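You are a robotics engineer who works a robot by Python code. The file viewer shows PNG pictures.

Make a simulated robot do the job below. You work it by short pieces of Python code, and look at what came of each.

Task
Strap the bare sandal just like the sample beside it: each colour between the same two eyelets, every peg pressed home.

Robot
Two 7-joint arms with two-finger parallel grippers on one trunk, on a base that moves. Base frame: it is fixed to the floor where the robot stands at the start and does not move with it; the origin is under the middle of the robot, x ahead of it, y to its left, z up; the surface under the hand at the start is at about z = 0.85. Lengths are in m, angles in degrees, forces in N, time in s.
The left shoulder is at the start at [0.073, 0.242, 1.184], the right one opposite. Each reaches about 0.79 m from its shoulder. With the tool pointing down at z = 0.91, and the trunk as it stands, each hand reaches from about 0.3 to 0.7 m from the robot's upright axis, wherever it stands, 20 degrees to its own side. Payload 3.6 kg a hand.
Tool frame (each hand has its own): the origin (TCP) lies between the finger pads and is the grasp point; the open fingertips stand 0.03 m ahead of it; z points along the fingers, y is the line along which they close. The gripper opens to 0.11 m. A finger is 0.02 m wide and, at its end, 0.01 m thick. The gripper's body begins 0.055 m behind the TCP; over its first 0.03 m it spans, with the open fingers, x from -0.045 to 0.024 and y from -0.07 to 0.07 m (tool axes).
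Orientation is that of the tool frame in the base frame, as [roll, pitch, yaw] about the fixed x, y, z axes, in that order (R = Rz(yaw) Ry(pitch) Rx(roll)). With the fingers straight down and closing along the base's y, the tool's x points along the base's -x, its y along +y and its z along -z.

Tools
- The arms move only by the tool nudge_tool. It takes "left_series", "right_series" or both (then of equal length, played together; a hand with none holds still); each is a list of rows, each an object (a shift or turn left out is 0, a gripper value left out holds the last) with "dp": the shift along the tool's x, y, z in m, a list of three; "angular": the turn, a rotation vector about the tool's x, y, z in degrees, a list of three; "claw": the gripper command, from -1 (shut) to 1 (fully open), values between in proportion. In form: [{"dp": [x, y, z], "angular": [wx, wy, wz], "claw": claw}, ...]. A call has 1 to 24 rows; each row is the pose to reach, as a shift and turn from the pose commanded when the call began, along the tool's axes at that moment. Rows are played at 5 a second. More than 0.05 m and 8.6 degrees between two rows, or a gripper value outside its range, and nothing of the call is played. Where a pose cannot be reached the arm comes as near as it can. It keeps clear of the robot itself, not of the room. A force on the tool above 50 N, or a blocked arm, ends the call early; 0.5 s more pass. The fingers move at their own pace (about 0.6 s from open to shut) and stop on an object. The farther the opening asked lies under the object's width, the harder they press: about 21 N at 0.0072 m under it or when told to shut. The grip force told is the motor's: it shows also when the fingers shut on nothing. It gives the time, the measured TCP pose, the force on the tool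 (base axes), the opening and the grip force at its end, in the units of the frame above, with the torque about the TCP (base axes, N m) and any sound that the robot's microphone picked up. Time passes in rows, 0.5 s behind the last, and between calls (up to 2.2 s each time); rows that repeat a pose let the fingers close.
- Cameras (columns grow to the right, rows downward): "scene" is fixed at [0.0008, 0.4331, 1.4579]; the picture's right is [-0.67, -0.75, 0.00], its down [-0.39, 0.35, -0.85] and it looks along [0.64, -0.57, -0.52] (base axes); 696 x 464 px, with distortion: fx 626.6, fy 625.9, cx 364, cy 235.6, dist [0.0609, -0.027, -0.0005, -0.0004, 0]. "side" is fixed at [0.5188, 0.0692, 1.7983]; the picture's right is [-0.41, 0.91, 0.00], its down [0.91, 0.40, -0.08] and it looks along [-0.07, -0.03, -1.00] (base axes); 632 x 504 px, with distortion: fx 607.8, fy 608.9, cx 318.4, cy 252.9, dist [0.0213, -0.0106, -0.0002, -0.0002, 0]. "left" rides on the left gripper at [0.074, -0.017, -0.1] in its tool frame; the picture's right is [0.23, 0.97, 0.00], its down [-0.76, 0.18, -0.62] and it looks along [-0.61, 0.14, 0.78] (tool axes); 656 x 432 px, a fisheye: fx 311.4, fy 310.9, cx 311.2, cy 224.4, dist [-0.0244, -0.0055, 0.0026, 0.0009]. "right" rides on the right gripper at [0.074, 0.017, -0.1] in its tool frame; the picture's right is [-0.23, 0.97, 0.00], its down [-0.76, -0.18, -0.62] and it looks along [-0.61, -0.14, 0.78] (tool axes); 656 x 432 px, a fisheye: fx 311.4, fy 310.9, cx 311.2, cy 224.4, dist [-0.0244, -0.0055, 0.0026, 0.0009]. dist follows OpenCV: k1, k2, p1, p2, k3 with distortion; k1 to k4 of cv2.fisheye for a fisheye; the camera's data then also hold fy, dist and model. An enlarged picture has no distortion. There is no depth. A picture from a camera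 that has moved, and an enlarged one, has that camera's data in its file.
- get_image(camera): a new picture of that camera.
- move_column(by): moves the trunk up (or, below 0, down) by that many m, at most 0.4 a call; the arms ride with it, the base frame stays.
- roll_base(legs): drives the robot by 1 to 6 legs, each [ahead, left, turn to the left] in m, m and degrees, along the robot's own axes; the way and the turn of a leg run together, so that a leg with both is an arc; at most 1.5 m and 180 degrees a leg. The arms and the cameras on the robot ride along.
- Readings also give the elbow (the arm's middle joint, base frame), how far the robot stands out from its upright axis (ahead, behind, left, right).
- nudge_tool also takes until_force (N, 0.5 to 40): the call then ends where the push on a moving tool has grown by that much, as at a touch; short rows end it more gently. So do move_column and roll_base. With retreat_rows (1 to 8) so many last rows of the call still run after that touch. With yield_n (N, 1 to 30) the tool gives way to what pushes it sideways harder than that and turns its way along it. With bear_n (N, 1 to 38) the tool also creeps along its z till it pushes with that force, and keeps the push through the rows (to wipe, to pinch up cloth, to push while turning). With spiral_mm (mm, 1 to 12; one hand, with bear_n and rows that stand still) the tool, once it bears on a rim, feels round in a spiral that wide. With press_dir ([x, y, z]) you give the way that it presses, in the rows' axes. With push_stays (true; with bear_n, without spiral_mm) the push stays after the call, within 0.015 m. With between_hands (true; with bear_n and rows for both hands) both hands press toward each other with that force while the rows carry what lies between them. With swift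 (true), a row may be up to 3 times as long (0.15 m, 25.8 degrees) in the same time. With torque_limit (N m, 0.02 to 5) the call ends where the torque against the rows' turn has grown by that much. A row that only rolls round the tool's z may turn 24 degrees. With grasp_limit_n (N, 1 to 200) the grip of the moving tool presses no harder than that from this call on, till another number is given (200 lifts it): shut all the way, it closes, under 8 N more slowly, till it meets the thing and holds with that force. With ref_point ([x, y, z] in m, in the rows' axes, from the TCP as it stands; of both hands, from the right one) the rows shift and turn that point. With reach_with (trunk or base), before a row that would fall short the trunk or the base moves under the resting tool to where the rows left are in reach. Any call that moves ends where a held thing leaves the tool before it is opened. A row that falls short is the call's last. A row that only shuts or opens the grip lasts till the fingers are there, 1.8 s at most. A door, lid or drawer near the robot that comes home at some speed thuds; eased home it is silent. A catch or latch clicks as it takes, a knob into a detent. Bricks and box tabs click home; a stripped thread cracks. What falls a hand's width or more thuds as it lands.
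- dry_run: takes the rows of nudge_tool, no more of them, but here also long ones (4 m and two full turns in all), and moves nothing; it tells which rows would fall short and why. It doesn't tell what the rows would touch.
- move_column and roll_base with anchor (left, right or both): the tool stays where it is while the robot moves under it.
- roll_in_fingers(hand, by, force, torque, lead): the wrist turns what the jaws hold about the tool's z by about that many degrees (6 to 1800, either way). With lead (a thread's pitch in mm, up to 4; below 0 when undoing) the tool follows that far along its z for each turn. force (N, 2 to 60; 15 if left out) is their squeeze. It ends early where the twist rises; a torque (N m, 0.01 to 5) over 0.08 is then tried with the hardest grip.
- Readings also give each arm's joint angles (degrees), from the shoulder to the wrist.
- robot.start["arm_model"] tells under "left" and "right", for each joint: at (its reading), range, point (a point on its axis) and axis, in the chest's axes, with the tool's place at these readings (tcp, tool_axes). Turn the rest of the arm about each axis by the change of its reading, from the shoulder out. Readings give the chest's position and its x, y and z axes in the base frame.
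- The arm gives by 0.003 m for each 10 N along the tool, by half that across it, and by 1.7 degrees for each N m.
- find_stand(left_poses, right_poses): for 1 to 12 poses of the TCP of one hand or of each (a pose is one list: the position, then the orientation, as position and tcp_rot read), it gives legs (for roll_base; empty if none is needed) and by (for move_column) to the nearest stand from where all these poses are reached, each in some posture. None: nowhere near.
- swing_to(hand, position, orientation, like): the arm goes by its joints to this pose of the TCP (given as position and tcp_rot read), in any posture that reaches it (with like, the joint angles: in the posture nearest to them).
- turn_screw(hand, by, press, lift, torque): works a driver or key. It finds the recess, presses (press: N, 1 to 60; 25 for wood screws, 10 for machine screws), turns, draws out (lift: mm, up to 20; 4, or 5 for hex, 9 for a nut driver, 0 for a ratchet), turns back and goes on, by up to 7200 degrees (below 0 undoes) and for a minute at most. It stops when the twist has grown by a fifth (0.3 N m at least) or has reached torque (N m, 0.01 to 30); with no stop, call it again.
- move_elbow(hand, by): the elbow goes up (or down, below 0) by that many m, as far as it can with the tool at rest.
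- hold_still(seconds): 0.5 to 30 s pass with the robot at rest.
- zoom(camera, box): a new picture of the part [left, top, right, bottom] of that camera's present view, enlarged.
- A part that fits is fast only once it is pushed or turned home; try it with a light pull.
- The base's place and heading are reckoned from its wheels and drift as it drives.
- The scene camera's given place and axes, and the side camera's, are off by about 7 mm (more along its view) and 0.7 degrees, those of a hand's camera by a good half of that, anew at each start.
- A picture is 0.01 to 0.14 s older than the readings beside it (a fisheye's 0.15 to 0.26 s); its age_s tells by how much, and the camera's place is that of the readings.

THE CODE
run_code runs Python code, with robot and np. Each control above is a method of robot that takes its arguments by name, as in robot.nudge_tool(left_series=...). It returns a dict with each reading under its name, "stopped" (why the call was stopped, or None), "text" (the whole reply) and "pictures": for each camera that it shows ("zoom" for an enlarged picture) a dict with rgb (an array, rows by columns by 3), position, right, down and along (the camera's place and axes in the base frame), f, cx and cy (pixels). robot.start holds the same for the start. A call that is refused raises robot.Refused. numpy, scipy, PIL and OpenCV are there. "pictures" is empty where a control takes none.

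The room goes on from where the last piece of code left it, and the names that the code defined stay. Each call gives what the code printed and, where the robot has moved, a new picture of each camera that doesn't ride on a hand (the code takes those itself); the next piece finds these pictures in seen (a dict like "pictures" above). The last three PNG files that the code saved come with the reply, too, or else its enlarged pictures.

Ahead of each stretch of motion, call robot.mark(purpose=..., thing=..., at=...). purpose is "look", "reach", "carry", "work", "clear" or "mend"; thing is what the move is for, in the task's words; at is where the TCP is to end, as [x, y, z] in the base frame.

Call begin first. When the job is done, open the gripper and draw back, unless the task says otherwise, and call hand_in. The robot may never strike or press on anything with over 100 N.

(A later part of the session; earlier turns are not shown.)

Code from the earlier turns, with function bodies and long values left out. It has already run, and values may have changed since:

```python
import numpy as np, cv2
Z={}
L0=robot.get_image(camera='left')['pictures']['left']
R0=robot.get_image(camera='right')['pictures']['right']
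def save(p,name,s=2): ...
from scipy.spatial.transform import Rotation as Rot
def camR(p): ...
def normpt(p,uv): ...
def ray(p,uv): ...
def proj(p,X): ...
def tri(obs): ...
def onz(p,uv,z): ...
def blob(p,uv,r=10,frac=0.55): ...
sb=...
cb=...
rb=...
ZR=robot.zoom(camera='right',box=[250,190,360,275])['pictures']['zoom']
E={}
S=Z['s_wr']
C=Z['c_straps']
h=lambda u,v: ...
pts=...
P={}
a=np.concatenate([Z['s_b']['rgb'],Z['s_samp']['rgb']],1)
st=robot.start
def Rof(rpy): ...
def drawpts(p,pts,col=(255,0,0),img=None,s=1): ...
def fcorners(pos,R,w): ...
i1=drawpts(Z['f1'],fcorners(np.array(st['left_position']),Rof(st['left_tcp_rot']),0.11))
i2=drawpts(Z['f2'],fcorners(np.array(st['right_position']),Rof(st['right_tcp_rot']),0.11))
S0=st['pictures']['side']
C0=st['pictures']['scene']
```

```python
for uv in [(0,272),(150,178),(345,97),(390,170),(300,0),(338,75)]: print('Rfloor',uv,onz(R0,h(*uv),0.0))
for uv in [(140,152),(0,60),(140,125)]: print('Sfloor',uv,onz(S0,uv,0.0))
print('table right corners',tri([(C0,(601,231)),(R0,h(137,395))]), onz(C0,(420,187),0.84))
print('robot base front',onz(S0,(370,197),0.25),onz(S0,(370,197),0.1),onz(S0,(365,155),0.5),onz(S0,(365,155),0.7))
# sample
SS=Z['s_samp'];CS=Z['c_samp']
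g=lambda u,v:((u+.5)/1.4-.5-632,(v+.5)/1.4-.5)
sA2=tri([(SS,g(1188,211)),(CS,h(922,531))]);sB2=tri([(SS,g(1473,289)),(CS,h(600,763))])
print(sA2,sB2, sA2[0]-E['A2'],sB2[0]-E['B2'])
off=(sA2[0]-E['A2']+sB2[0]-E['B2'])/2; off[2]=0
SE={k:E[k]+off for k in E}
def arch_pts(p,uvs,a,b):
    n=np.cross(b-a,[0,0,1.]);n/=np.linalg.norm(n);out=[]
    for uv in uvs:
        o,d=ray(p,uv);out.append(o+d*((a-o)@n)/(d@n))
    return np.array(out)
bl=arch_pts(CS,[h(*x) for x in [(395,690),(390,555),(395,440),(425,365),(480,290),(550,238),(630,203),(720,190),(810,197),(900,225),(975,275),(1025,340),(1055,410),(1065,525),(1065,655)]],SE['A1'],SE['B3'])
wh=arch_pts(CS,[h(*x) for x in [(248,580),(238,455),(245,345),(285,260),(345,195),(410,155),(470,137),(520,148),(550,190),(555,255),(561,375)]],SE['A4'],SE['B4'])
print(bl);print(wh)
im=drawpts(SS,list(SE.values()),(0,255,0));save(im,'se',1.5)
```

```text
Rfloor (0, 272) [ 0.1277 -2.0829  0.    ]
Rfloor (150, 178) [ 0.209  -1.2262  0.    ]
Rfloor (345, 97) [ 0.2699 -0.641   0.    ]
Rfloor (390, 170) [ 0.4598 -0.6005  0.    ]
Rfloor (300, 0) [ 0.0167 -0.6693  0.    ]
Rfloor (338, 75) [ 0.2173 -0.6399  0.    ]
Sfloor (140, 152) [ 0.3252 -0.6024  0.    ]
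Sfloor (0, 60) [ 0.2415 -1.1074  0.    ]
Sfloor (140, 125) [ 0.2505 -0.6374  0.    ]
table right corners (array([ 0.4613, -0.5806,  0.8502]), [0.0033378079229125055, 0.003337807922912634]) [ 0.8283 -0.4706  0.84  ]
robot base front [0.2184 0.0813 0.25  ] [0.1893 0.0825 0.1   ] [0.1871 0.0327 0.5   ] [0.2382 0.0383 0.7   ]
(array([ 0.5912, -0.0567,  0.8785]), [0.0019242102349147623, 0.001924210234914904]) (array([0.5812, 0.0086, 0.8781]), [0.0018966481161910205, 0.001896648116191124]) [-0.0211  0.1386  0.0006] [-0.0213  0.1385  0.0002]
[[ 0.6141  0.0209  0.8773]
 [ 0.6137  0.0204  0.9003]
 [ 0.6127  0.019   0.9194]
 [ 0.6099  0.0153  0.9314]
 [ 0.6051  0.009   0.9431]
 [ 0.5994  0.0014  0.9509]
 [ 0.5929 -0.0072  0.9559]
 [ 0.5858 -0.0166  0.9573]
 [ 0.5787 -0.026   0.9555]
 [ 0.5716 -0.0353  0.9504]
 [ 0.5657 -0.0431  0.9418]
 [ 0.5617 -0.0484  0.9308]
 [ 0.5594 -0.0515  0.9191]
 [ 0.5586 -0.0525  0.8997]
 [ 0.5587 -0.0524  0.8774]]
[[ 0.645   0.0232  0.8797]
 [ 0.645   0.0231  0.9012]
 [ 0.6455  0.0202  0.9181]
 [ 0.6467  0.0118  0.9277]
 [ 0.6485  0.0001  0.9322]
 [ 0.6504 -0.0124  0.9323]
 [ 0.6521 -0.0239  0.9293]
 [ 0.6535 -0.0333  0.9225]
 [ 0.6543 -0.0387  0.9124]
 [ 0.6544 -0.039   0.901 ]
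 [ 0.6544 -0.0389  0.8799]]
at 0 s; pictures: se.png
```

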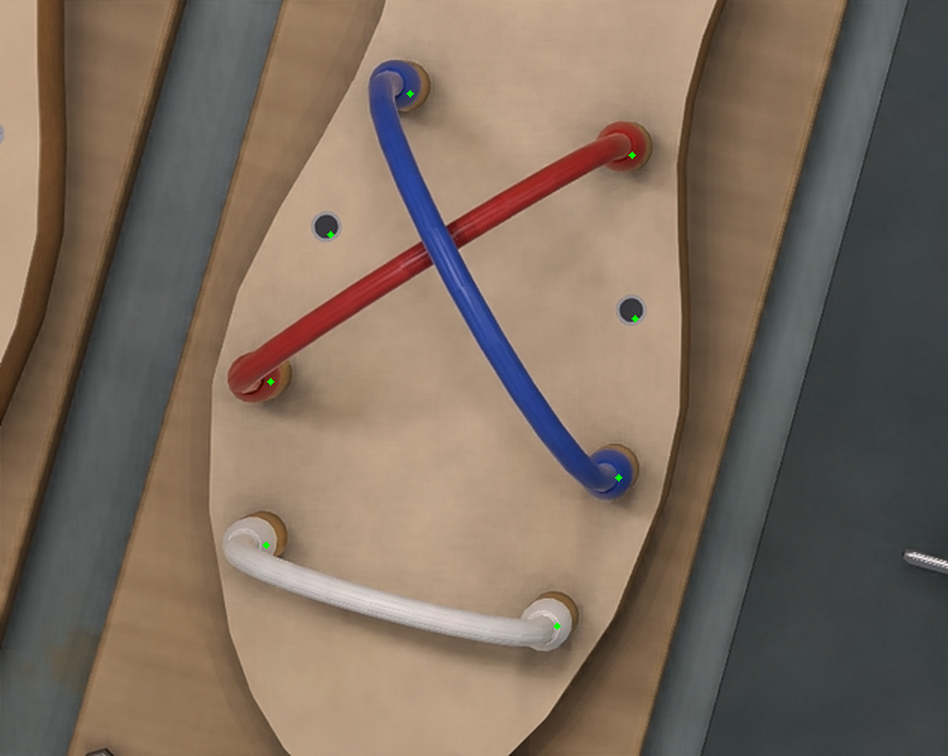

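```python
SB=Z['s_b']; g2=lambda u,v:((u+.5)/1.4-.5,(v+.5)/1.4-.5)
for k,(a,b) in {'b1tip':(g2(726,282),h(217,634)),'b1base':(g2(656,267),h(283,591)),'b1end':(g2(535,232),h(385,520)),'b2tip':(g2(676,499),h(81,535)),'b2base':(g2(606,485),h(146,492)),'b2end':(g2(483,452),h(245,420))}.items():
    P[k],e=tri([(SB,a),(C,b)]);print(k,P[k],np.round(e,4))
AM=st['arm_model']
def chestT(r):
    T=np.eye(4);T[:3,:3]=np.array(r['chest axes']).T;T[:3,3]=r['chest position'];
    U,_,V=np.linalg.svd(T[:3,:3]);T[:3,:3]=U@V;return T
def fk(hand,q,Tc):
    m=AM[hand];T=Tc.copy();pts=[];axs=[]
    for i in range(7):
        a=np.array(m['axis'][i]);a=a/np.linalg.norm(a);p=np.array(m['point'][i])
        pts.append(T[:3,:3]@p+T[:3,3]);axs.append(T[:3,:3]@a)
        R=Rot.from_rotvec(a*np.radians(q[i]-m['at'][i])).as_matrix();M=np.eye(4);M[:3,:3]=R;M[:3,3]=p-R@p;T=T@M
    return T[:3,:3]@m['tcp']+T[:3,3],T[:3,:3]@np.array(m['tool_axes']).T,np.array(pts),np.array(axs)
def ikstep(hand,q,Tc,p,R,it=30,k0=0.05):
    q=np.array(q,float);rg=np.array(AM[hand]['range']);mid=rg.mean(1);hr=(rg[:,1]-rg[:,0])/2
    for n in range(it):
        pp,RR,pts,axs=fk(hand,q,Tc)
        e=np.r_[p-pp,0.25*Rot.from_matrix(R@RR.T).as_rotvec()]
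        J=np.r_[np.cross(axs,pp-pts).T,0.25*axs.T]
        u=(q-mid)/hr; W=np.diag(np.clip(1-u**8,0.02,1))
        Ji=W@J.T@np.linalg.inv(J@W@J.T+1e-5*np.eye(6))
        dq=Ji@e+(np.eye(7)-Ji@J)@(-k0*u**5)*(n<it-3)
        dq*=min(1,0.2/np.abs(dq).max())
        q=np.clip(q+np.degrees(dq),rg[:,0],rg[:,1])
    pp,RR,pts,axs=fk(hand,q,Tc)
    return q,np.linalg.norm(p-pp),np.degrees(Rot.from_matrix(R@RR.T).magnitude()),pts
def dirv(deg): return np.array([np.cos(np.radians(deg)),np.sin(np.radians(deg)),0.])
UP=np.array([0,0,1.])
def Rtool(xdeg,tilt):
    # camera side toward xdeg; tilt>0: fingers point toward xdeg (camera up), tilt<0: hand leans toward xdeg (camera down)
    t=np.radians(tilt);a=dirv(xdeg);z=-np.cos(t)*UP+np.sin(t)*a;x=np.sin(t)*UP+np.cos(t)*a
    return np.c_[x,np.cross(z,x),z]
def pose6(p,R): return [float(v) for v in np.r_[p,Rot.from_matrix(R).as_euler('xyz',degrees=True)]]
def tcp_for(pt,R,loc=(0,0,0.025)): return pt-R@np.array(loc)
Tc0=chestT(st)
print(fk('left',st['left_joint angles'],Tc0)[:2])
def baseT(x,y,yaw):
    T=np.eye(4);T[:3,:3]=Rot.from_euler('z',yaw,degrees=True).as_matrix();T[:2,3]=x,y;return T
def pk(s,xd): R=Rtool(xd,52);return tcp_for(0.4*P[s+'base']+0.6*P[s+'end'],R),R
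def ins(k,xd,t=-38): R=Rtool(xd,t);return tcp_for(E[k]+[0,0,0.015],R),R
for name,ps in {'white':[pk('w2',278),ins('A4',188),ins('B4',188)],'red':[pk('r1',279),ins('B1',236),ins('A3',236)],'blue':[pk('b1',99),ins('A1',143),ins('B3',143,-10)]}.items():
    for hand in ('left','right'):
        print(name,hand,robot.find_stand(**{hand+'_poses':[pose6(*p) for p in ps]})['text'])
```

```text
b1tip [0.5964 0.2364 0.8462] [0.0025 0.0025]
b1base [0.5988 0.2229 0.846 ] [0.0017 0.0017]
b1end [0.6019 0.2001 0.8464] [0.0017 0.0017]
b2tip [0.636  0.2438 0.8463] [0.0028 0.0028]
b2base [0.6385 0.2303 0.8465] [0.0019 0.0019]
b2end [0.6421 0.2075 0.8478] [0.0022 0.0022]
(array([0.4001, 0.2591, 1.1343]), array([[-1.    , -0.0017,  0.0002],
       [-0.0017,  1.    , -0.0005],
       [-0.0001, -0.0005, -1.    ]]))
white left legs: [[0.15, -0.15, 0.0]]
by: 0.0
white right legs: [[0.075, 0.075, 0.0], [0.0, 0.0, 15.0]]
by: -0.1
red left legs: [[0.15, -0.15, 0.0], [0.0, 0.0, -15.0]]
by: 0.0
red right legs: [[0.075, 0.075, 0.0], [0.0, 0.0, 15.0]]
by: -0.2
blue left legs: [[0.15, -0.075, 0.0]]
by: 0.0
blue right legs: [[0.15, 0.0, 0.0]]
by: -0.1
at 0 s; pictures: scene, side
```

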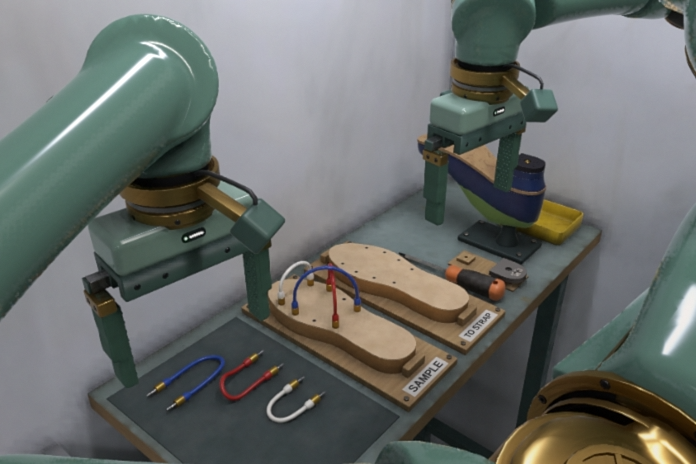

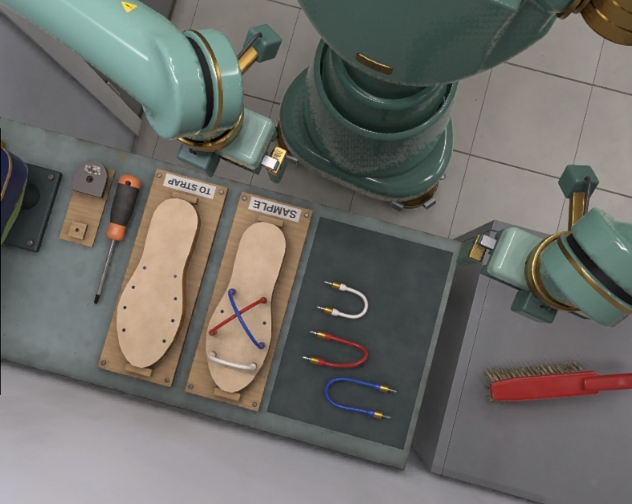

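```python
from scipy.spatial.transform import Slerp
def interp(p0,R0_,p1,R1,n):
    s=Slerp([0,1],Rot.from_matrix([R0_,R1]));return [(p0+(p1-p0)*t,s(t).as_matrix()) for t in np.linspace(0,1,n+1)[1:]]
def simpath(hand,q,Tc,ways,n=6,verbose=True):
    p,R,_,_=fk(hand,q,Tc);worst=0;qs=[]
    for name,(p1,R1) in ways:
        w=0
        for pp,RR in interp(p,R,p1,R1,n):
            q,ep,er,pts=ikstep(hand,q,Tc,pp,RR,it=10);w=max(w,ep+er*0.004)
        p,R=p1,R1;worst=max(worst,w);qs.append(q)
        if verbose: print(f'{name:10s}',np.round(q).astype(int),f'err {w*1000:.1f}','elbow',np.round(pts[3],2),'wr',np.round(pts[5],2),'d %.3f'%np.linalg.norm(pts[5]-pts[1]))
    return worst,qs
up=lambda pr,dz:(pr[0]+[0,0,dz],pr[1])
ways=[('pick w',pk('w2',278)),('up',up(pk('w2',278),.15)),('oA4',up(ins('A4',188),.1)),('A4',ins('A4',188)),('B4',ins('B4',188)),('up',up(ins('B4',188),.12)),
('o r',up(pk('r1',279),.15)),('pick r',pk('r1',279)),('up',up(pk('r1',279),.15)),('B1',ins('B1',225)),('A3',ins('A3',225)),('A3v',ins('A3',146,15)),('up',up(ins('A3',188,0),.12)),
('o b',up(pk('b1',99),.12)),('pick b',pk('b1',99)),('up',up(pk('b1',99),.15)),('A1',ins('A1',143)),('B3',ins('B3',143,-10)),('B3o',ins('B3',233,20))]
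for b in [(0.12,-0.15,0),(0.12,-0.2,0),(0.12,-0.15,-12)]:
    print(b);simpath('left',st['left_joint angles'],baseT(*b)@Tc0,ways)
```

```text
(0.12, -0.15, 0)
pick w     [ 62  75 -86 106 146 -47 103] err 0.0 elbow [0.28 0.39 1.12] wr [0.5  0.26 0.98] d 0.407
up         [ 70  85 -71 119 147 -63 130] err 0.0 elbow [0.25 0.4  1.17] wr [0.5  0.26 1.13] d 0.356
oA4        [ 100    4  -96   93   89 -108  133] err 0.0 elbow [0.51 0.09 1.19] wr [ 0.54 -0.2   1.16] d 0.457
A4         [  86    3  -97   88   72 -104  131] err 0.0 elbow [0.5  0.08 1.11] wr [ 0.54 -0.2   1.06] d 0.473
B4         [  80   15  -92  100   69 -109  130] err 0.0 elbow [0.49 0.15 1.09] wr [ 0.54 -0.14  1.06] d 0.430
up         [  95   16  -86  105   90 -120  134] err 0.0 elbow [0.5  0.15 1.17] wr [ 0.54 -0.14  1.18] d 0.412
o r        [ 68  79 -65 111 147 -67 133] err 0.0 elbow [0.27 0.39 1.15] wr [0.54 0.27 1.13] d 0.390
pick r     [ 46  69 -62  98 140 -57 113] err 0.0 elbow [0.29 0.37 1.08] wr [0.54 0.27 0.98] d 0.437
up         [ 56  77 -52 111 145 -70 136] err 0.0 elbow [0.27 0.39 1.13] wr [0.54 0.27 1.13] d 0.390
B1         [ 125  -23 -138   94  120  -78  172] err 17.0 elbow [ 0.45 -0.05  1.29] wr [ 0.49 -0.23  1.07] d 0.453
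A3         [ 102  -20 -121   66  111 -105  167] err 9.0 elbow [ 0.48 -0.04  1.19] wr [ 0.55 -0.29  1.06] d 0.536
A3v        [  87  -19  -84   28  124 -124   56] err 0.0 elbow [ 0.47 -0.04  1.13] wr [ 0.69 -0.22  1.1 ] d 0.596
up         [ 102   -1  -86   65  130 -117  114] err 0.0 elbow [0.5  0.06 1.2 ] wr [ 0.65 -0.19  1.23] d 0.537
o b        [ 111   33 -124   96  136 -144   35] err 0.0 elbow [0.46 0.24 1.23] wr [0.63 0.04 1.1 ] d 0.445
pick b     [  93   30 -121   85  117 -132   28] err 0.0 elbow [0.47 0.23 1.14] wr [0.63 0.04 0.98] d 0.483
up         [ 119   31 -130   97  138 -138   30] err 0.0 elbow [0.46 0.24 1.26] wr [0.63 0.04 1.13] d 0.440
A1         [ 82  21 -97 116  59 -81  91] err 0.0 elbow [0.48 0.18 1.09] wr [ 0.47 -0.11  1.06] d 0.368
B3         [ 90  19 -93  92 103 -91  64] err 0.0 elbow [0.49 0.17 1.14] wr [ 0.6 -0.1  1.1] d 0.459
B3o        [ 90  18 -93  73 130 -91 133] err 0.0 elbow [0.5  0.16 1.14] wr [ 0.68 -0.06  1.09] d 0.516
(0.12, -0.2, 0)
pick w     [ 61  79 -85 100 155 -55  96] err 0.0 elbow [0.27 0.34 1.13] wr [0.5  0.26 0.98] d 0.431
up         [ 64  89 -66 112 156 -70 123] err 0.0 elbow [0.23 0.35 1.17] wr [0.5  0.26 1.13] d 0.383
oA4        [  95   14  -90  101   86 -114  132] err 0.0 elbow [0.5  0.09 1.17] wr [ 0.54 -0.2   1.16] d 0.427
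A4         [  82   13  -93   96   69 -107  129] err 0.0 elbow [0.49 0.08 1.09] wr [ 0.54 -0.2   1.06] d 0.444
B4         [  77   24  -88  107   66 -109  126] err 0.0 elbow [0.47 0.14 1.08] wr [ 0.54 -0.14  1.06] d 0.405
up         [  92   25  -83  111   89 -120  131] err 0.0 elbow [0.49 0.15 1.16] wr [ 0.54 -0.14  1.18] d 0.386
o r        [ 66  82 -64 104 155 -74 127] err 0.0 elbow [0.26 0.35 1.16] wr [0.54 0.27 1.13] d 0.415
pick r     [ 40  71 -54  92 147 -66 108] err 0.0 elbow [0.27 0.33 1.09] wr [0.54 0.27 0.98] d 0.459
up         [ 43  79 -38 104 151 -79 132] err 0.0 elbow [0.26 0.35 1.13] wr [0.54 0.27 1.13] d 0.415
B1         [ 132  -23 -144  103  116  -66  172] err 10.5 elbow [ 0.44 -0.1   1.32] wr [ 0.48 -0.23  1.07] d 0.418
A3         [ 113  -16 -132   79  114  -91  166] err 1.8 elbow [ 0.48 -0.07  1.24] wr [ 0.55 -0.29  1.06] d 0.502
A3v        [  90   -5  -93   48  131 -120   60] err 0.0 elbow [ 0.5  -0.01  1.14] wr [ 0.69 -0.22  1.1 ] d 0.571
up         [ 105    8  -91   75  132 -111  111] err 0.0 elbow [0.5  0.06 1.22] wr [ 0.65 -0.19  1.23] d 0.512
o b        [ 110   41 -122   97  129 -145   29] err 0.0 elbow [0.44 0.23 1.22] wr [0.63 0.04 1.1 ] d 0.442
pick b     [  91   37 -118   86  110 -131   22] err 0.0 elbow [0.45 0.21 1.14] wr [0.63 0.04 0.98] d 0.480
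up         [ 118   40 -129   98  132 -140   25] err 0.0 elbow [0.44 0.22 1.25] wr [0.63 0.04 1.13] d 0.437
A1         [ 79  30 -95 122  57 -79  86] err 0.0 elbow [0.46 0.18 1.09] wr [ 0.47 -0.11  1.06] d 0.342
B3         [ 89  28 -92  97 102 -91  61] err 0.0 elbow [0.48 0.16 1.14] wr [ 0.6 -0.1  1.1] d 0.441
B3o        [ 90  25 -94  78 131 -91 129] err 0.0 elbow [0.48 0.15 1.14] wr [ 0.68 -0.06  1.09] d 0.504
(0.12, -0.15, -12)
pick w     [  74   93 -109  113  160  -39   83] err 0.0 elbow [0.31 0.38 1.17] wr [0.5  0.26 0.98] d 0.382
up         [ 90 107 -95 126 152 -61 123] err 0.0 elbow [0.24 0.39 1.19] wr [0.5  0.26 1.13] d 0.327
oA4        [ 104   20 -100  106   93 -113  145] err 0.0 elbow [0.55 0.09 1.21] wr [ 0.54 -0.2   1.16] d 0.407
A4         [  88   19 -100  102   76 -110  144] err 0.0 elbow [0.55 0.08 1.12] wr [ 0.54 -0.2   1.06] d 0.424
B4         [  81   31  -93  113   73 -115  142] err 0.0 elbow [0.53 0.15 1.1 ] wr [ 0.54 -0.14  1.06] d 0.380
up         [  99   32  -91  118   96 -123  145] err 0.0 elbow [0.54 0.15 1.19] wr [ 0.54 -0.14  1.18] d 0.360
o r        [ 81 101 -86 118 155 -61 121] err 0.0 elbow [0.28 0.38 1.2 ] wr [0.54 0.27 1.13] d 0.358
pick r     [  72   89 -103  106  162  -43   86] err 0.0 elbow [0.33 0.37 1.16] wr [0.54 0.27 0.98] d 0.409
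up         [ 89 101 -93 118 153 -62 123] err 0.0 elbow [0.28 0.38 1.19] wr [0.54 0.27 1.13] d 0.358
B1         [ 134  -23 -147  106  123  -61  172] err 100.9 elbow [ 0.45 -0.11  1.33] wr [ 0.48 -0.24  1.07] d 0.408
A3         [ 119  -16 -142   83  123  -83  169] err 30.6 elbow [ 0.5  -0.09  1.27] wr [ 0.55 -0.29  1.06] d 0.489
A3v        [  93    8  -98   62  135 -113   69] err 0.0 elbow [0.55 0.02 1.15] wr [ 0.69 -0.22  1.1 ] d 0.545
up         [ 108   19  -96   84  134 -107  119] err 0.0 elbow [0.55 0.08 1.23] wr [ 0.65 -0.19  1.23] d 0.485
o b        [ 117   52 -131  109  138 -147   43] err 0.0 elbow [0.49 0.26 1.23] wr [0.63 0.04 1.1 ] d 0.395
pick b     [  93   49 -122   98  117 -134   36] err 0.0 elbow [0.5  0.24 1.15] wr [0.63 0.04 0.98] d 0.437
up         [ 126   51 -136  111  141 -145   41] err 0.0 elbow [0.48 0.26 1.26] wr [0.63 0.04 1.13] d 0.390
A1         [ 82  35 -98 127  56 -87 102] err 0.0 elbow [0.53 0.17 1.1 ] wr [ 0.47 -0.11  1.06] d 0.320
B3         [ 90  38 -94 106 101 -91  73] err 0.0 elbow [0.53 0.18 1.14] wr [ 0.6 -0.1  1.1] d 0.407
B3o        [ 91  38 -95  90 127 -85 138] err 0.0 elbow [0.53 0.18 1.15] wr [ 0.68 -0.06  1.09] d 0.464
at 0 s; pictures: none, as the robot has not moved
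```

```python
ways=[('o w',up(pk('w2',278),.12)),('pick w',pk('w2',278)),('up',up(pk('w2',278),.15)),('oA4',up(ins('A4',188),.1)),('A4',ins('A4',188)),('B4',ins('B4',188)),('up',up(ins('B4',188),.12)),
('o r',up(pk('r1',279),.15)),('pick r',pk('r1',279)),('up',up(pk('r1',279),.15)),('B1',ins('B1',236)),('A3',ins('A3',236)),('A3v',ins('A3',146,15)),('up',up(ins('A3',188,0),.12)),
('o b',up(pk('b1',99),.12)),('pick b',pk('b1',99)),('up',up(pk('b1',99),.15)),('A1',ins('A1',143)),('B3',ins('B3',143,-10)),('B3o',ins('B3',233,20))]
def dzT(dz):
    T=np.eye(4);T[2,3]=dz;return T
for b in [(0.10,0.07,25,0),(0.10,0.07,35,-0.05)]:
    print(b);simpath('right',st['right_joint angles'],dzT(b[3])@baseT(*b[:3])@Tc0,ways)
```

```text
(0.1, 0.07, 25, 0)
o w        [ 129   -8 -143   92  -84  109 -172] err 212.7 elbow [0.49 0.05 1.32] wr [0.52 0.26 1.11] d 0.459
pick w     [ 108  -13 -147   83  -92  104 -172] err 189.9 elbow [0.5  0.09 1.21] wr [0.5  0.27 0.98] d 0.489
up         [ 133   -9 -144   94  -83  109 -172] err 214.5 elbow [0.48 0.05 1.34] wr [0.51 0.26 1.14] d 0.451
oA4        [ 130  107 -121  134 -149   83 -154] err 117.5 elbow [ 0.35 -0.42  1.14] wr [ 0.55 -0.2   1.16] d 0.289
A4         [  94   99 -112  129 -161   57 -125] err 0.0 elbow [ 0.38 -0.41  1.17] wr [ 0.55 -0.2   1.06] d 0.313
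B4         [  90   88 -109  133 -164   70 -116] err 35.8 elbow [ 0.43 -0.39  1.17] wr [ 0.54 -0.14  1.06] d 0.294
up         [  92   94  -84  138 -150   86 -138] err 13.5 elbow [ 0.41 -0.4   1.19] wr [ 0.54 -0.14  1.18] d 0.268
o r        [ 129   -6 -143   88  -91  116 -172] err 238.5 elbow [0.5  0.05 1.32] wr [0.54 0.26 1.13] d 0.471
pick r     [ 107  -13 -147   75  -94  106 -172] err 223.5 elbow [0.51 0.09 1.2 ] wr [0.53 0.28 0.99] d 0.511
up         [ 130   -9 -144   88  -90  115 -172] err 232.4 elbow [0.49 0.06 1.32] wr [0.53 0.27 1.13] d 0.471
B1         [  27  114  -66  133 -122    4 -164] err 144.2 elbow [ 0.38 -0.39  1.28] wr [ 0.5  -0.25  1.06] d 0.293
A3         [  -7  121  -43  114 -128  -22 -136] err 0.0 elbow [ 0.44 -0.34  1.32] wr [ 0.57 -0.3   1.06] d 0.376
A3v        [ -38  147  -24   96 -164  -50   30] err 2.7 elbow [ 0.53 -0.19  1.34] wr [ 0.69 -0.22  1.1 ] d 0.444
up         [ -16  147  -31  111 -164  -45   -5] err 137.2 elbow [ 0.46 -0.23  1.4 ] wr [ 0.64 -0.23  1.17] d 0.387
o b        [ -53  145   33  108 -148  -18   70] err 90.9 elbow [ 0.56 -0.17  1.29] wr [0.63 0.04 1.1 ] d 0.402
pick b     [ -66  147   31   97 -116  -22   32] err 78.1 elbow [ 0.58 -0.15  1.23] wr [0.65 0.03 1.01] d 0.440
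up         [ -47  145   31  109 -150  -20   76] err 29.5 elbow [ 0.55 -0.17  1.31] wr [0.63 0.04 1.13] d 0.396
A1         [ -39  147  -10  144 -164   73  -22] err 141.8 elbow [ 0.53 -0.19  1.34] wr [ 0.48 -0.11  1.06] d 0.242
B3         [ -33  128    8  121 -109   55  -79] err 0.0 elbow [ 0.51 -0.28  1.31] wr [ 0.6 -0.1  1.1] d 0.346
B3o        [ -46  129   23  103  -96   81 -172] err 129.6 elbow [ 0.53 -0.25  1.28] wr [ 0.68 -0.08  1.11] d 0.421
(0.1, 0.07, 35, -0.05)
o w        [ 137    6 -144  105  -84  112 -172] err 192.9 elbow [0.52 0.05 1.31] wr [0.52 0.26 1.11] d 0.410
pick w     [ 118    1 -147  100  -90  102 -172] err 167.4 elbow [0.54 0.1  1.21] wr [0.5  0.26 0.98] d 0.431
up         [ 142    6 -144  107  -84  114 -172] err 204.5 elbow [0.51 0.04 1.33] wr [0.52 0.26 1.14] d 0.406
oA4        [  93  124  -80  137 -132   74 -154] err 105.9 elbow [ 0.33 -0.4   1.15] wr [ 0.55 -0.2   1.16] d 0.273
A4         [  77  120  -94  136 -150   51 -127] err 0.0 elbow [ 0.36 -0.39  1.18] wr [ 0.55 -0.2   1.06] d 0.281
B4         [  75  111  -90  142 -161   66 -119] err 0.0 elbow [ 0.41 -0.38  1.17] wr [ 0.54 -0.14  1.06] d 0.253
up         [  67  119  -56  143 -131   73 -135] err 0.0 elbow [ 0.38 -0.38  1.22] wr [ 0.54 -0.14  1.18] d 0.248
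o r        [ -49  147   40   99 -102  135 -172] err 370.2 elbow [ 0.58 -0.07  1.26] wr [0.65 0.17 1.12] d 0.435
pick r     [ -66  147   39   93 -106  122 -172] err 388.4 elbow [ 0.61 -0.06  1.18] wr [0.66 0.16 1.  ] d 0.455
up         [ -51  147   36   99 -102  138 -172] err 399.2 elbow [ 0.59 -0.07  1.25] wr [0.65 0.16 1.09] d 0.435
B1         [  28  134  -81  138 -121  -16 -153] err 187.9 elbow [ 0.39 -0.32  1.32] wr [ 0.5  -0.25  1.06] d 0.271
A3         [  13  131  -72  119 -126  -33 -132] err 0.0 elbow [ 0.44 -0.29  1.32] wr [ 0.57 -0.3   1.06] d 0.356
A3v        [ -23  146  -45  103 -158  -54   22] err 0.0 elbow [ 0.53 -0.16  1.33] wr [ 0.69 -0.22  1.1 ] d 0.418
up         [  -3  147  -48  115 -164  -53   -6] err 158.5 elbow [ 0.46 -0.2   1.38] wr [ 0.65 -0.22  1.15] d 0.373
o b        [ -31  137   13  119 -136  -20   63] err 101.7 elbow [ 0.56 -0.16  1.3 ] wr [0.63 0.04 1.1 ] d 0.354
pick b     [ -58  133   24  112 -118  -15   29] err 0.0 elbow [ 0.6  -0.14  1.2 ] wr [0.63 0.04 0.98] d 0.385
up         [ -24  142    9  120 -131  -25   65] err 0.0 elbow [ 0.54 -0.15  1.33] wr [0.63 0.04 1.13] d 0.353
A1         [  -9  139  -38  144 -164   71  -32] err 186.4 elbow [ 0.5  -0.22  1.34] wr [ 0.53 -0.13  1.06] d 0.242
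B3         [   2  126  -24  130 -104   55  -85] err 87.3 elbow [ 0.49 -0.27  1.3 ] wr [ 0.6 -0.1  1.1] d 0.307
B3o        [ -16  120   -2  113  -96   85 -172] err 123.0 elbow [ 0.53 -0.25  1.26] wr [ 0.68 -0.07  1.1 ] d 0.382
at 0 s; pictures: none, as the robot has not moved
```

```python
qr0=np.array(st['right_joint angles'])
def handpts(p,R):
    loc=[(x,y,z) for x in(-.045,.024) for y in(-.07,.07) for z in(-.055,-.1)]+[(0,.065,.03),(0,-.065,.03),(.105,.03,-.11),(.105,-.03,-.11)]
    return p+np.array(loc)@R.T
def jpath(hand,q0,q1,Tc,n=8):
    for t in np.linspace(0,1,n+1):
        q=q0+(q1-q0)*t;p,R,pts,_=fk(hand,q,Tc);hp=handpts(p,R)
        print(f'{t:.2f} tcp',np.round(p,2),'z',np.round(R[:,2],2),'el',np.round(pts[3],2),'wr',np.round(pts[5],2),'hand min/max',np.round(hp.min(0),2),np.round(hp.max(0),2))
for q1 in ([-15,12,-12,95,-150,70,-135],[-10,12,-15,85,-120,70,-135]):
    print(q1);jpath('right',qr0,np.array(q1,float),Tc0)
ways=[('pick w',pk('w2',278)),('up',up(pk('w2',278),.15)),('oA4',up(ins('A4',188),.1)),('A4',ins('A4',188)),('A4v',ins('A4',188,0)),('B4',ins('B4',188)),('up',up(ins('B4',188),.12)),
('o r',up(pk('r1',279),.15)),('pick r',pk('r1',279)),('up',up(pk('r1',279),.15)),('B1',ins('B1',215)),('A3',ins('A3',215)),('A3v',ins('A3',146,15)),('up',up(ins('A3',188,0),.12)),
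('o b',up(pk('b1',99),.12)),('pick b',pk('b1',99)),('up',up(pk('b1',99),.15)),('A1',ins('A1',143)),('B3',ins('B3',143,-10)),('B3o',ins('B3',233,20))]
for b in [(0.14,-0.2,5),(0.14,-0.2,0)]:
    print(b);simpath('left',st['left_joint angles'],baseT(*b)@Tc0,ways)
```

```text
[-15, 12, -12, 95, -150, 70, -135]
0.00 tcp [ 0.4  -0.09  1.14] z [ 0. -0. -1.] el [ 0.32 -0.37  1.32] wr [ 0.4  -0.09  1.33] hand min/max [ 0.3  -0.16  1.11] [ 0.45 -0.02  1.25]
0.12 tcp [ 0.41 -0.04  1.09] z [-0.07  0.18 -0.98] el [ 0.36 -0.36  1.25] wr [ 0.42 -0.08  1.28] hand min/max [ 0.31 -0.13  1.05] [0.47 0.02 1.21]
0.25 tcp [ 0.41 -0.    1.05] z [-0.14  0.38 -0.91] el [ 0.37 -0.35  1.16] wr [ 0.44 -0.08  1.23] hand min/max [ 0.32 -0.11  1.  ] [0.48 0.07 1.17]
0.38 tcp [0.42 0.03 1.01] z [-0.17  0.57 -0.81] el [ 0.35 -0.34  1.08] wr [ 0.45 -0.08  1.16] hand min/max [ 0.34 -0.09  0.95] [0.48 0.1  1.13]
0.50 tcp [0.43 0.04 0.96] z [-0.15  0.72 -0.68] el [ 0.31 -0.33  1.  ] wr [ 0.46 -0.1   1.09] hand min/max [ 0.34 -0.08  0.89] [0.5  0.1  1.08]
0.62 tcp [0.43 0.03 0.89] z [-0.07  0.8  -0.59] el [ 0.24 -0.32  0.93] wr [ 0.44 -0.12  1.01] hand min/max [ 0.33 -0.1   0.83] [0.51 0.09 1.02]
0.75 tcp [ 0.41 -0.    0.81] z [ 0.03  0.82 -0.57] el [ 0.16 -0.31  0.89] wr [ 0.41 -0.16  0.92] hand min/max [ 0.31 -0.13  0.75] [0.49 0.05 0.94]
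0.88 tcp [ 0.36 -0.05  0.71] z [ 0.11  0.76 -0.64] el [ 0.07 -0.31  0.88] wr [ 0.33 -0.2   0.83] hand min/max [ 0.26 -0.18  0.66] [ 0.43 -0.01  0.85]
1.00 tcp [ 0.25 -0.12  0.62] z [ 0.11  0.63 -0.77] el [-0.02 -0.3   0.89] wr [ 0.23 -0.24  0.76] hand min/max [ 0.17 -0.23  0.57] [ 0.33 -0.09  0.77]
[-10, 12, -15, 85, -120, 70, -135]
0.00 tcp [ 0.4  -0.09  1.14] z [ 0. -0. -1.] el [ 0.32 -0.37  1.32] wr [ 0.4  -0.09  1.33] hand min/max [ 0.3  -0.16  1.11] [ 0.45 -0.02  1.25]
0.12 tcp [ 0.41 -0.04  1.1 ] z [-0.12  0.19 -0.97] el [ 0.36 -0.36  1.25] wr [ 0.43 -0.08  1.28] hand min/max [ 0.31 -0.13  1.06] [0.47 0.03 1.22]
0.25 tcp [ 0.41 -0.    1.06] z [-0.24  0.39 -0.89] el [ 0.37 -0.35  1.17] wr [ 0.45 -0.08  1.23] hand min/max [ 0.33 -0.11  1.01] [0.48 0.07 1.19]
0.38 tcp [0.41 0.03 1.02] z [-0.32  0.58 -0.75] el [ 0.35 -0.34  1.08] wr [ 0.47 -0.09  1.16] hand min/max [ 0.34 -0.09  0.96] [0.49 0.1  1.15]
0.50 tcp [0.41 0.04 0.98] z [-0.33  0.75 -0.58] el [ 0.32 -0.33  1.01] wr [ 0.48 -0.1   1.09] hand min/max [ 0.35 -0.08  0.91] [0.51 0.11 1.11]
0.62 tcp [0.42 0.04 0.91] z [-0.26  0.87 -0.43] el [ 0.26 -0.32  0.94] wr [ 0.47 -0.13  1.  ] hand min/max [ 0.34 -0.09  0.86] [0.52 0.1  1.04]
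0.75 tcp [0.4  0.02 0.83] z [-0.13  0.93 -0.34] el [ 0.18 -0.31  0.9 ] wr [ 0.43 -0.16  0.9 ] hand min/max [ 0.33 -0.11  0.78] [0.5  0.07 0.97]
0.88 tcp [ 0.35 -0.02  0.74] z [ 0.02  0.94 -0.35] el [ 0.09 -0.31  0.88] wr [ 0.35 -0.2   0.81] hand min/max [ 0.28 -0.14  0.69] [0.44 0.02 0.88]
1.00 tcp [ 0.26 -0.07  0.65] z [ 0.12  0.88 -0.46] el [ 0.   -0.3   0.88] wr [ 0.24 -0.24  0.73] hand min/max [ 0.18 -0.18  0.62] [ 0.33 -0.04  0.79]
(0.14, -0.2, 5)
pick w     [ 62  74 -84 100 150 -57 100] err 0.0 elbow [0.26 0.35 1.12] wr [0.5  0.26 0.98] d 0.429
up         [ 66  83 -65 113 153 -72 127] err 0.0 elbow [0.23 0.36 1.16] wr [0.5  0.26 1.13] d 0.381
oA4        [  98    7  -93  100   87 -111  132] err 0.0 elbow [0.5  0.09 1.18] wr [ 0.54 -0.2   1.16] d 0.431
A4         [  83    7  -96   95   70 -106  129] err 0.0 elbow [0.49 0.08 1.1 ] wr [ 0.54 -0.2   1.06] d 0.448
A4v        [  85    0  -83   64  111 -109  101] err 0.0 elbow [0.5  0.05 1.12] wr [ 0.68 -0.18  1.11] d 0.541
B4         [  82   18  -94  106   68 -106  128] err 0.0 elbow [0.48 0.14 1.09] wr [ 0.54 -0.14  1.06] d 0.409
up         [  96   19  -87  111   89 -116  131] err 0.0 elbow [0.49 0.15 1.17] wr [ 0.54 -0.14  1.18] d 0.390
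o r        [ 70  76 -67 105 152 -76 130] err 0.0 elbow [0.26 0.35 1.15] wr [0.54 0.27 1.13] d 0.413
pick r     [ 45  66 -59  92 144 -68 111] err 0.0 elbow [0.27 0.33 1.07] wr [0.54 0.27 0.98] d 0.457
up         [ 53  73 -46 105 149 -81 135] err 0.0 elbow [0.26 0.35 1.12] wr [0.54 0.27 1.13] d 0.413
B1         [ 131  -23 -139  108  104  -69  172] err 11.8 elbow [ 0.45 -0.07  1.31] wr [ 0.47 -0.22  1.07] d 0.400
A3         [ 108  -15 -124   84  102  -96  163] err 1.1 elbow [ 0.49 -0.03  1.22] wr [ 0.54 -0.27  1.06] d 0.484
A3v        [  89  -11  -92   46  130 -121   60] err 0.0 elbow [ 0.5  -0.01  1.14] wr [ 0.69 -0.22  1.1 ] d 0.575
up         [ 104    2  -90   74  132 -112  111] err 0.0 elbow [0.5  0.06 1.22] wr [ 0.65 -0.19  1.23] d 0.515
o b        [ 109   35 -121   96  130 -144   29] err 0.0 elbow [0.44 0.23 1.22] wr [0.63 0.04 1.1 ] d 0.444
pick b     [  92   31 -119   85  110 -131   22] err 0.0 elbow [0.45 0.21 1.14] wr [0.63 0.04 0.98] d 0.481
up         [ 118   33 -128   98  132 -138   25] err 0.0 elbow [0.44 0.22 1.26] wr [0.63 0.04 1.13] d 0.439
A1         [ 79  25 -95 121  58 -80  86] err 0.0 elbow [0.46 0.18 1.08] wr [ 0.47 -0.11  1.06] d 0.346
B3         [ 89  22 -93  96 102 -91  61] err 0.0 elbow [0.48 0.16 1.13] wr [ 0.6 -0.1  1.1] d 0.444
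B3o        [ 90  19 -94  77 131 -92 130] err 0.0 elbow [0.48 0.15 1.14] wr [ 0.68 -0.06  1.09] d 0.506
(0.14, -0.2, 0)
pick w     [ 62  82 -89 104 155 -52  93] err 0.0 elbow [0.27 0.35 1.14] wr [0.5  0.26 0.98] d 0.417
up         [ 70  92 -72 116 156 -68 121] err 0.0 elbow [0.23 0.36 1.18] wr [0.5  0.26 1.13] d 0.367
oA4        [  98   14  -94  105   89 -114  137] err 0.0 elbow [0.52 0.09 1.18] wr [ 0.54 -0.2   1.16] d 0.411
A4         [  84   13  -96  101   71 -109  134] err 0.0 elbow [0.51 0.09 1.1 ] wr [ 0.54 -0.2   1.06] d 0.428
A4v        [  86    9  -85   72  112 -108  106] err 0.0 elbow [0.52 0.06 1.12] wr [ 0.68 -0.18  1.11] d 0.519
B4         [  82   25  -95  111   69 -108  132] err 0.0 elbow [0.5  0.15 1.1 ] wr [ 0.54 -0.14  1.06] d 0.388
up         [  97   26  -89  116   91 -118  136] err 0.0 elbow [0.51 0.15 1.18] wr [ 0.54 -0.14  1.18] d 0.369
o r        [ 72  86 -72 108 156 -71 124] err 0.0 elbow [0.26 0.35 1.17] wr [0.54 0.27 1.13] d 0.398
pick r     [ 45  75 -64  96 150 -60 103] err 0.0 elbow [0.29 0.34 1.11] wr [0.54 0.27 0.98] d 0.444
up         [ 47  85 -45 108 154 -74 127] err 0.0 elbow [0.26 0.35 1.16] wr [0.54 0.27 1.13] d 0.398
B1         [ 135  -23 -143  112  104  -61  172] err 38.8 elbow [ 0.45 -0.1   1.33] wr [ 0.47 -0.21  1.07] d 0.382
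A3         [ 116  -14 -132   90  106  -86  166] err 11.5 elbow [ 0.5  -0.05  1.25] wr [ 0.54 -0.27  1.06] d 0.465
A3v        [  92   -1  -97   58  134 -116   64] err 0.0 elbow [0.52 0.01 1.15] wr [ 0.69 -0.22  1.1 ] d 0.554
up         [ 107   10  -94   81  133 -108  113] err 0.0 elbow [0.52 0.07 1.23] wr [ 0.65 -0.19  1.23] d 0.494
o b        [ 112   43 -124  102  131 -145   33] err 0.0 elbow [0.45 0.24 1.22] wr [0.63 0.04 1.1 ] d 0.423
pick b     [  92   39 -120   91  111 -132   26] err 0.0 elbow [0.47 0.22 1.14] wr [0.63 0.04 0.98] d 0.462
up         [ 120   41 -130  104  133 -141   29] err 0.0 elbow [0.45 0.23 1.26] wr [0.63 0.04 1.13] d 0.418
A1         [ 79  30 -96 126  56 -82  91] err 0.0 elbow [0.48 0.18 1.09] wr [ 0.47 -0.11  1.06] d 0.326
B3         [ 90  29 -93 102 102 -91  65] err 0.0 elbow [0.5  0.17 1.14] wr [ 0.6 -0.1  1.1] d 0.422
B3o        [ 91  28 -95  84 130 -89 132] err 0.0 elbow [0.5  0.16 1.14] wr [ 0.68 -0.06  1.09] d 0.484
at 0 s; pictures: none, as the robot has not moved
```

```python
from scipy.optimize import minimize
BASE=(0.14,-0.19,4)
def armspheres(hand,q,Tc):
    p,R,pts,_=fk(hand,q,Tc);S=[]
    for t in (0.3,0.65,1): S.append(np.r_[pts[1]+(pts[3]-pts[1])*t,0.07])
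    for t in (0.33,0.66,1): S.append(np.r_[pts[3]+(pts[5]-pts[3])*t,0.06])
    S.append(np.r_[p-R[:,2]*0.12,0.05])
    for x in handpts(p,R): S.append(np.r_[x,0.005])
    return np.array(S)
nx=dirv(8.8);ny=dirv(98.8)
def boxd(X,lo,hi):
    Y=np.c_[X@nx,X@ny,X[:,2]];d=np.maximum(np.maximum(lo-Y,Y-hi),0);ins_=np.minimum(Y-lo,hi-Y).min(1)
    return np.where(ins_>0,-ins_,np.linalg.norm(d,axis=1))
rm=lambda x,y:(np.array([x,y,0])@nx,np.array([x,y,0])@ny)
print(rm(0.3384,0.2378),rm(.6954,.2944),rm(0.46,-0.6),rm(0.5486,-0.44),rm(0.4613,-0.58))
def clear(S,Tc,own=True):
    X=S[:,:3];r=S[:,3]
    d=[boxd(X,np.array([0.37,-0.65,0]),np.array([0.76,0.2,0.88]))-r, boxd(X,np.array([0.43,-0.58,0]),np.array([0.76,-0.45,1.03]))-r, X@ny+0.655-r, 0.76-X@nx-r]
    if own: d.append((np.linalg.norm(X[:,:2]-Tc[:2,3]+0.03*Tc[:2,0],axis=1)-0.17-r)[2:])
    return np.concatenate(d)
Tc1=baseT(*BASE)@Tc0
Lq=simpath('left',st['left_joint angles'],Tc1,ways,verbose=False)[1]
LS=np.concatenate([armspheres('left',q,Tc1) for q in Lq])
rg=np.array(AM['right']['range'])
def cost(q):
    c=np.sum(((q-qr0)/100)**2*[1,1,1,1,.5,.5,.5])
    for t in (0.25,0.5,0.75,1): c+=3000*np.sum(np.clip(0.05-clear(armspheres('right',qr0+(q-qr0)*t,Tc0),Tc0),0,None)**2)
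    S=armspheres('right',q,Tc1);c+=6000*np.sum(np.clip(0.07-clear(S,Tc1,False),0,None)**2)
    D=np.linalg.norm(S[:,None,:3]-LS[None,:,:3],axis=2)-S[:,None,3]-LS[None,:,3]
    c+=6000*np.sum(np.clip(0.08-D.min(1),0,None)**2)
    return c
for s0 in ([30,5,-5,125,-97,60,-135],[90,5,-10,110,-97,100,-135],[60,5,-10,130,-140,100,-135]):
    r=minimize(cost,s0,bounds=[(a+8,b-8) for a,b in rg],method='L-BFGS-B',options={'maxiter':60,'eps':1e-2})
    print(np.round(r.x),r.fun,np.sum(((r.x-qr0)/100)**2*[1,1,1,1,.5,.5,.5]),clear(armspheres('right',r.x,Tc1),Tc1,False).min());jpath('right',qr0,r.x,Tc0,4)
```

```text
(np.float64(0.3707965161498577), np.float64(0.1832303021094718)) (np.float64(0.7322530466599536), np.float64(0.1845480849459451)) (np.float64(0.36279355369499144), np.float64(-0.6633105135585892)) (np.float64(0.47482832209660214), np.float64(-0.5187485176219064)) (np.float64(0.3671379673165527), np.float64(-0.6437448275168273))
[  19.   10.    9.  136.  -69.   23. -164.] 41.19251841850169 2.8640438894010973 0.010686537064656387
0.00 tcp [ 0.4  -0.09  1.14] z [ 0. -0. -1.] el [ 0.32 -0.37  1.32] wr [ 0.4  -0.09  1.33] hand min/max [ 0.3  -0.16  1.11] [ 0.45 -0.02  1.25]
0.25 tcp [0.32 0.03 1.15] z [-0.26  0.54 -0.8 ] el [ 0.37 -0.35  1.21] wr [ 0.37 -0.07  1.3 ] hand min/max [ 0.25 -0.1   1.08] [0.42 0.09 1.27]
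0.50 tcp [0.29 0.05 1.24] z [-0.41  0.9  -0.16] el [ 0.36 -0.33  1.08] wr [ 0.37 -0.12  1.27] hand min/max [ 0.24 -0.09  1.18] [0.4  0.08 1.34]
0.75 tcp [ 0.36 -0.05  1.32] z [-0.11  0.82  0.56] el [ 0.28 -0.31  0.96] wr [ 0.38 -0.2   1.21] hand min/max [ 0.26 -0.17  1.19] [0.44 0.01 1.38]
1.00 tcp [ 0.42 -0.24  1.27] z [0.44 0.35 0.83] el [ 0.16 -0.3   0.89] wr [ 0.34 -0.3   1.12] hand min/max [ 0.29 -0.34  1.15] [ 0.48 -0.18  1.34]
[ 147.   13.  -82.   79.  -96.   93. -138.] 0.1927266276627628 0.19213890135353073 0.06980025121240979
0.00 tcp [ 0.4  -0.09  1.14] z [ 0. -0. -1.] el [ 0.32 -0.37  1.32] wr [ 0.4  -0.09  1.33] hand min/max [ 0.3  -0.16  1.11] [ 0.45 -0.02  1.25]
0.25 tcp [ 0.43 -0.05  1.2 ] z [ 0.15  0.11 -0.98] el [ 0.32 -0.35  1.35] wr [ 0.4  -0.07  1.39] hand min/max [ 0.31 -0.13  1.17] [0.47 0.02 1.32]
0.50 tcp [ 0.44 -0.02  1.27] z [ 0.29  0.23 -0.93] el [ 0.31 -0.33  1.37] wr [ 0.39 -0.06  1.45] hand min/max [ 0.31 -0.11  1.23] [0.48 0.05 1.39]
0.75 tcp [0.45 0.02 1.34] z [ 0.41  0.35 -0.84] el [ 0.29 -0.31  1.4 ] wr [ 0.37 -0.05  1.5 ] hand min/max [ 0.3  -0.08  1.29] [0.48 0.09 1.47]
1.00 tcp [0.44 0.05 1.41] z [ 0.5   0.45 -0.74] el [ 0.28 -0.28  1.42] wr [ 0.34 -0.04  1.55] hand min/max [ 0.29 -0.06  1.36] [0.47 0.12 1.54]
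[ 146.   13.  -75.   83. -111.   98. -131.] 0.19694873962005421 0.1968678293685186 0.06988387488677034
0.00 tcp [ 0.4  -0.09  1.14] z [ 0. -0. -1.] el [ 0.32 -0.37  1.32] wr [ 0.4  -0.09  1.33] hand min/max [ 0.3  -0.16  1.11] [ 0.45 -0.02  1.25]
0.25 tcp [ 0.43 -0.05  1.21] z [ 0.21  0.11 -0.97] el [ 0.32 -0.35  1.35] wr [ 0.39 -0.07  1.39] hand min/max [ 0.3  -0.13  1.17] [0.46 0.02 1.32]
0.50 tcp [ 0.45 -0.01  1.28] z [ 0.39  0.22 -0.89] el [ 0.31 -0.33  1.37] wr [ 0.37 -0.06  1.45] hand min/max [ 0.3  -0.11  1.24] [0.47 0.06 1.4 ]
0.75 tcp [0.44 0.02 1.36] z [ 0.53  0.33 -0.78] el [ 0.29 -0.31  1.4 ] wr [ 0.34 -0.04  1.51] hand min/max [ 0.29 -0.08  1.32] [0.47 0.09 1.48]
1.00 tcp [0.43 0.05 1.44] z [ 0.63  0.43 -0.64] el [ 0.28 -0.28  1.42] wr [ 0.31 -0.03  1.56] hand min/max [ 0.27 -0.06  1.39] [0.46 0.12 1.56]
at 0 s; pictures: none, as the robot has not moved
```

```python
def linedist(X,a,b):
    d=(b-a)/np.linalg.norm(b-a);return np.linalg.norm(np.cross(X-a,d),axis=1)
tg=np.array([0.62,-0.16,0.9])
def cost2(q):
    c=cost(q);S=armspheres('right',q,Tc1)
    for t in (E['A1'],E['A4'],np.array([0.62,-0.24,0.88])):
        c+=3000*np.sum(np.clip(0.035+S[:,3]-linedist(S[:,:3],S0['position'],t),0,None)**2)
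    p,R,_,_=fk('right',q,Tc1);cam=p+R@[0.074,0.017,-0.1];d=R.T@(tg-cam);d/=np.linalg.norm(d)
    c+=6*np.clip(0.97-d@np.array([-0.45,-0.1,0.887]),0,None)
    return c
for s0 in ([147,13,-82,79,-96,93,-138],[165,15,-120,70,-97,100,-135],[140,5,-40,60,-140,140,-135]):
    r=minimize(cost2,s0,bounds=[(a+6,b-6) for a,b in rg],method='L-BFGS-B',options={'maxiter':80,'eps':1e-2})
    p,R,pts,_=fk('right',r.x,Tc1);cam=p+R@[0.074,0.017,-0.1];d=R.T@(tg-cam)
    print(np.round(r.x),r.fun,cost(r.x),clear(armspheres('right',r.x,Tc1),Tc1,False).min(),'world',p,pts[3],pts[5],'cam',cam,d/np.linalg.norm(d));jpath('right',qr0,r.x,Tc0,2)
```

```text
[ 148.   13.  -82.   64.  -83.  122. -127.] 0.3312408977502525 0.33102933139049323 0.0698520061581504 world [ 0.5233 -0.1603  1.4333] [ 0.4296 -0.4548  1.4233] [ 0.5198 -0.2463  1.6027] cam [ 0.4574 -0.1687  1.5399] [-0.3593 -0.3256  0.8746]
0.00 tcp [ 0.4  -0.09  1.14] z [ 0. -0. -1.] el [ 0.32 -0.37  1.32] wr [ 0.4  -0.09  1.33] hand min/max [ 0.3  -0.16  1.11] [ 0.45 -0.02  1.25]
0.50 tcp [ 0.42 -0.04  1.29] z [ 0.06  0.2  -0.98] el [ 0.3  -0.33  1.38] wr [ 0.41 -0.08  1.47] hand min/max [ 0.31 -0.14  1.24] [0.48 0.03 1.4 ]
1.00 tcp [0.38 0.   1.43] z [ 0.05  0.45 -0.89] el [ 0.27 -0.28  1.42] wr [ 0.37 -0.08  1.6 ] hand min/max [ 0.27 -0.12  1.38] [0.45 0.07 1.56]
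[ 153.   13. -101.   68.  -74.  115. -132.] 0.30248217720831766 0.30247104319787005 0.06978032259013406 world [ 0.5662 -0.1761  1.3769] [ 0.4177 -0.4567  1.4325] [ 0.5545 -0.2343  1.5574] cam [ 0.4975 -0.1647  1.4814] [-0.245  -0.218   0.9447]
0.00 tcp [ 0.4  -0.09  1.14] z [ 0. -0. -1.] el [ 0.32 -0.37  1.32] wr [ 0.4  -0.09  1.33] hand min/max [ 0.3  -0.16  1.11] [ 0.45 -0.02  1.25]
0.50 tcp [ 0.43 -0.05  1.25] z [ 0.02  0.11 -0.99] el [ 0.3  -0.33  1.38] wr [ 0.43 -0.08  1.44] hand min/max [ 0.32 -0.14  1.21] [0.49 0.01 1.36]
1.00 tcp [ 0.43 -0.02  1.38] z [ 0.08  0.3  -0.95] el [ 0.26 -0.29  1.43] wr [ 0.41 -0.07  1.56] hand min/max [ 0.31 -0.12  1.33] [0.49 0.05 1.5 ]
[ 131.   12.  -63.   71. -118.  139. -130.] 0.3796233165105945 0.37931737367876917 0.06966057394337405 world [ 0.5641 -0.1735  1.375 ] [ 0.4859 -0.4463  1.3632] [ 0.5499 -0.2376  1.5533] cam [ 0.4958 -0.1631  1.4798] [-0.2586 -0.2426  0.935 ]
0.00 tcp [ 0.4  -0.09  1.14] z [ 0. -0. -1.] el [ 0.32 -0.37  1.32] wr [ 0.4  -0.09  1.33] hand min/max [ 0.3  -0.16  1.11] [ 0.45 -0.02  1.25]
0.50 tcp [ 0.43 -0.04  1.27] z [ 0.14  0.14 -0.98] el [ 0.33 -0.32  1.35] wr [ 0.41 -0.07  1.45] hand min/max [ 0.31 -0.13  1.23] [0.49 0.02 1.38]
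1.00 tcp [ 0.42 -0.01  1.37] z [ 0.1   0.33 -0.94] el [ 0.33 -0.28  1.36] wr [ 0.41 -0.08  1.55] hand min/max [ 0.31 -0.12  1.32] [0.49 0.05 1.5 ]
at 0 s; pictures: none, as the robot has not moved
```

```python
qR=np.array([148,12,-85,66,-88,118,-130.])
pR,RR_,pts,_=fk('right',qR,Tc0);print(pR,pts[3],clear(armspheres('right',qR,Tc1),Tc1,False).min())
robot.mark(purpose='clear',thing='right arm, out of the way of the sandal',at=[float(v) for v in pR])
r=robot.swing_to(hand='right',position=pose6(pR,RR_)[:3],orientation=pose6(pR,RR_)[3:],like=[float(v) for v in qR])
print(r['text'])
```

```text
[0.4145 0.0077 1.4093] [ 0.2734 -0.2775  1.422 ] 0.0764417423871076
t: 1.7
left_position: [0.3992, 0.257, 1.1341]
left_tcp_rot: [180.0, 0.0, 180.0]
left_ft_force: [0.1, -0.2, -0.3]
left_wrist_torque: [-0.03, 0.01, 0.0]
left_width: 0.1101
left_gripper_force: 0.1
left_joint angles: [118.3, 58.7, -85.7, 118.9, 156.5, -129.7, 109.7]
left_elbow: [0.2465, 0.4933, 1.2507]
right_position: [0.4155, 0.008, 1.4095]
right_tcp_rot: [156.0, 1.3, 157.8]
right_ft_force: [0.4, -0.8, 0.7]
right_wrist_torque: [0.01, -0.02, 0.01]
right_width: 0.1101
right_gripper_force: 0.0
right_joint angles: [147.3, 11.8, -83.9, 65.9, -89.5, 118.8, -130.0]
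right_elbow: [0.2749, -0.2768, 1.4183]
trunk travel left (down, up): [-0.3, 0.463]
robot x, y, heading: [-0.0006, -0.0007, 0.1]
stands out: [0.456, 0.27, 0.558, 0.346]
chest position: [0.0542, 0.0007, 1.1863]
chest axes: [[0.989, 0.0, -0.1481], [0.0, 1.0, 0.0], [0.1481, 0.0, 0.989]]
at 2 s; pictures: scene, side
```

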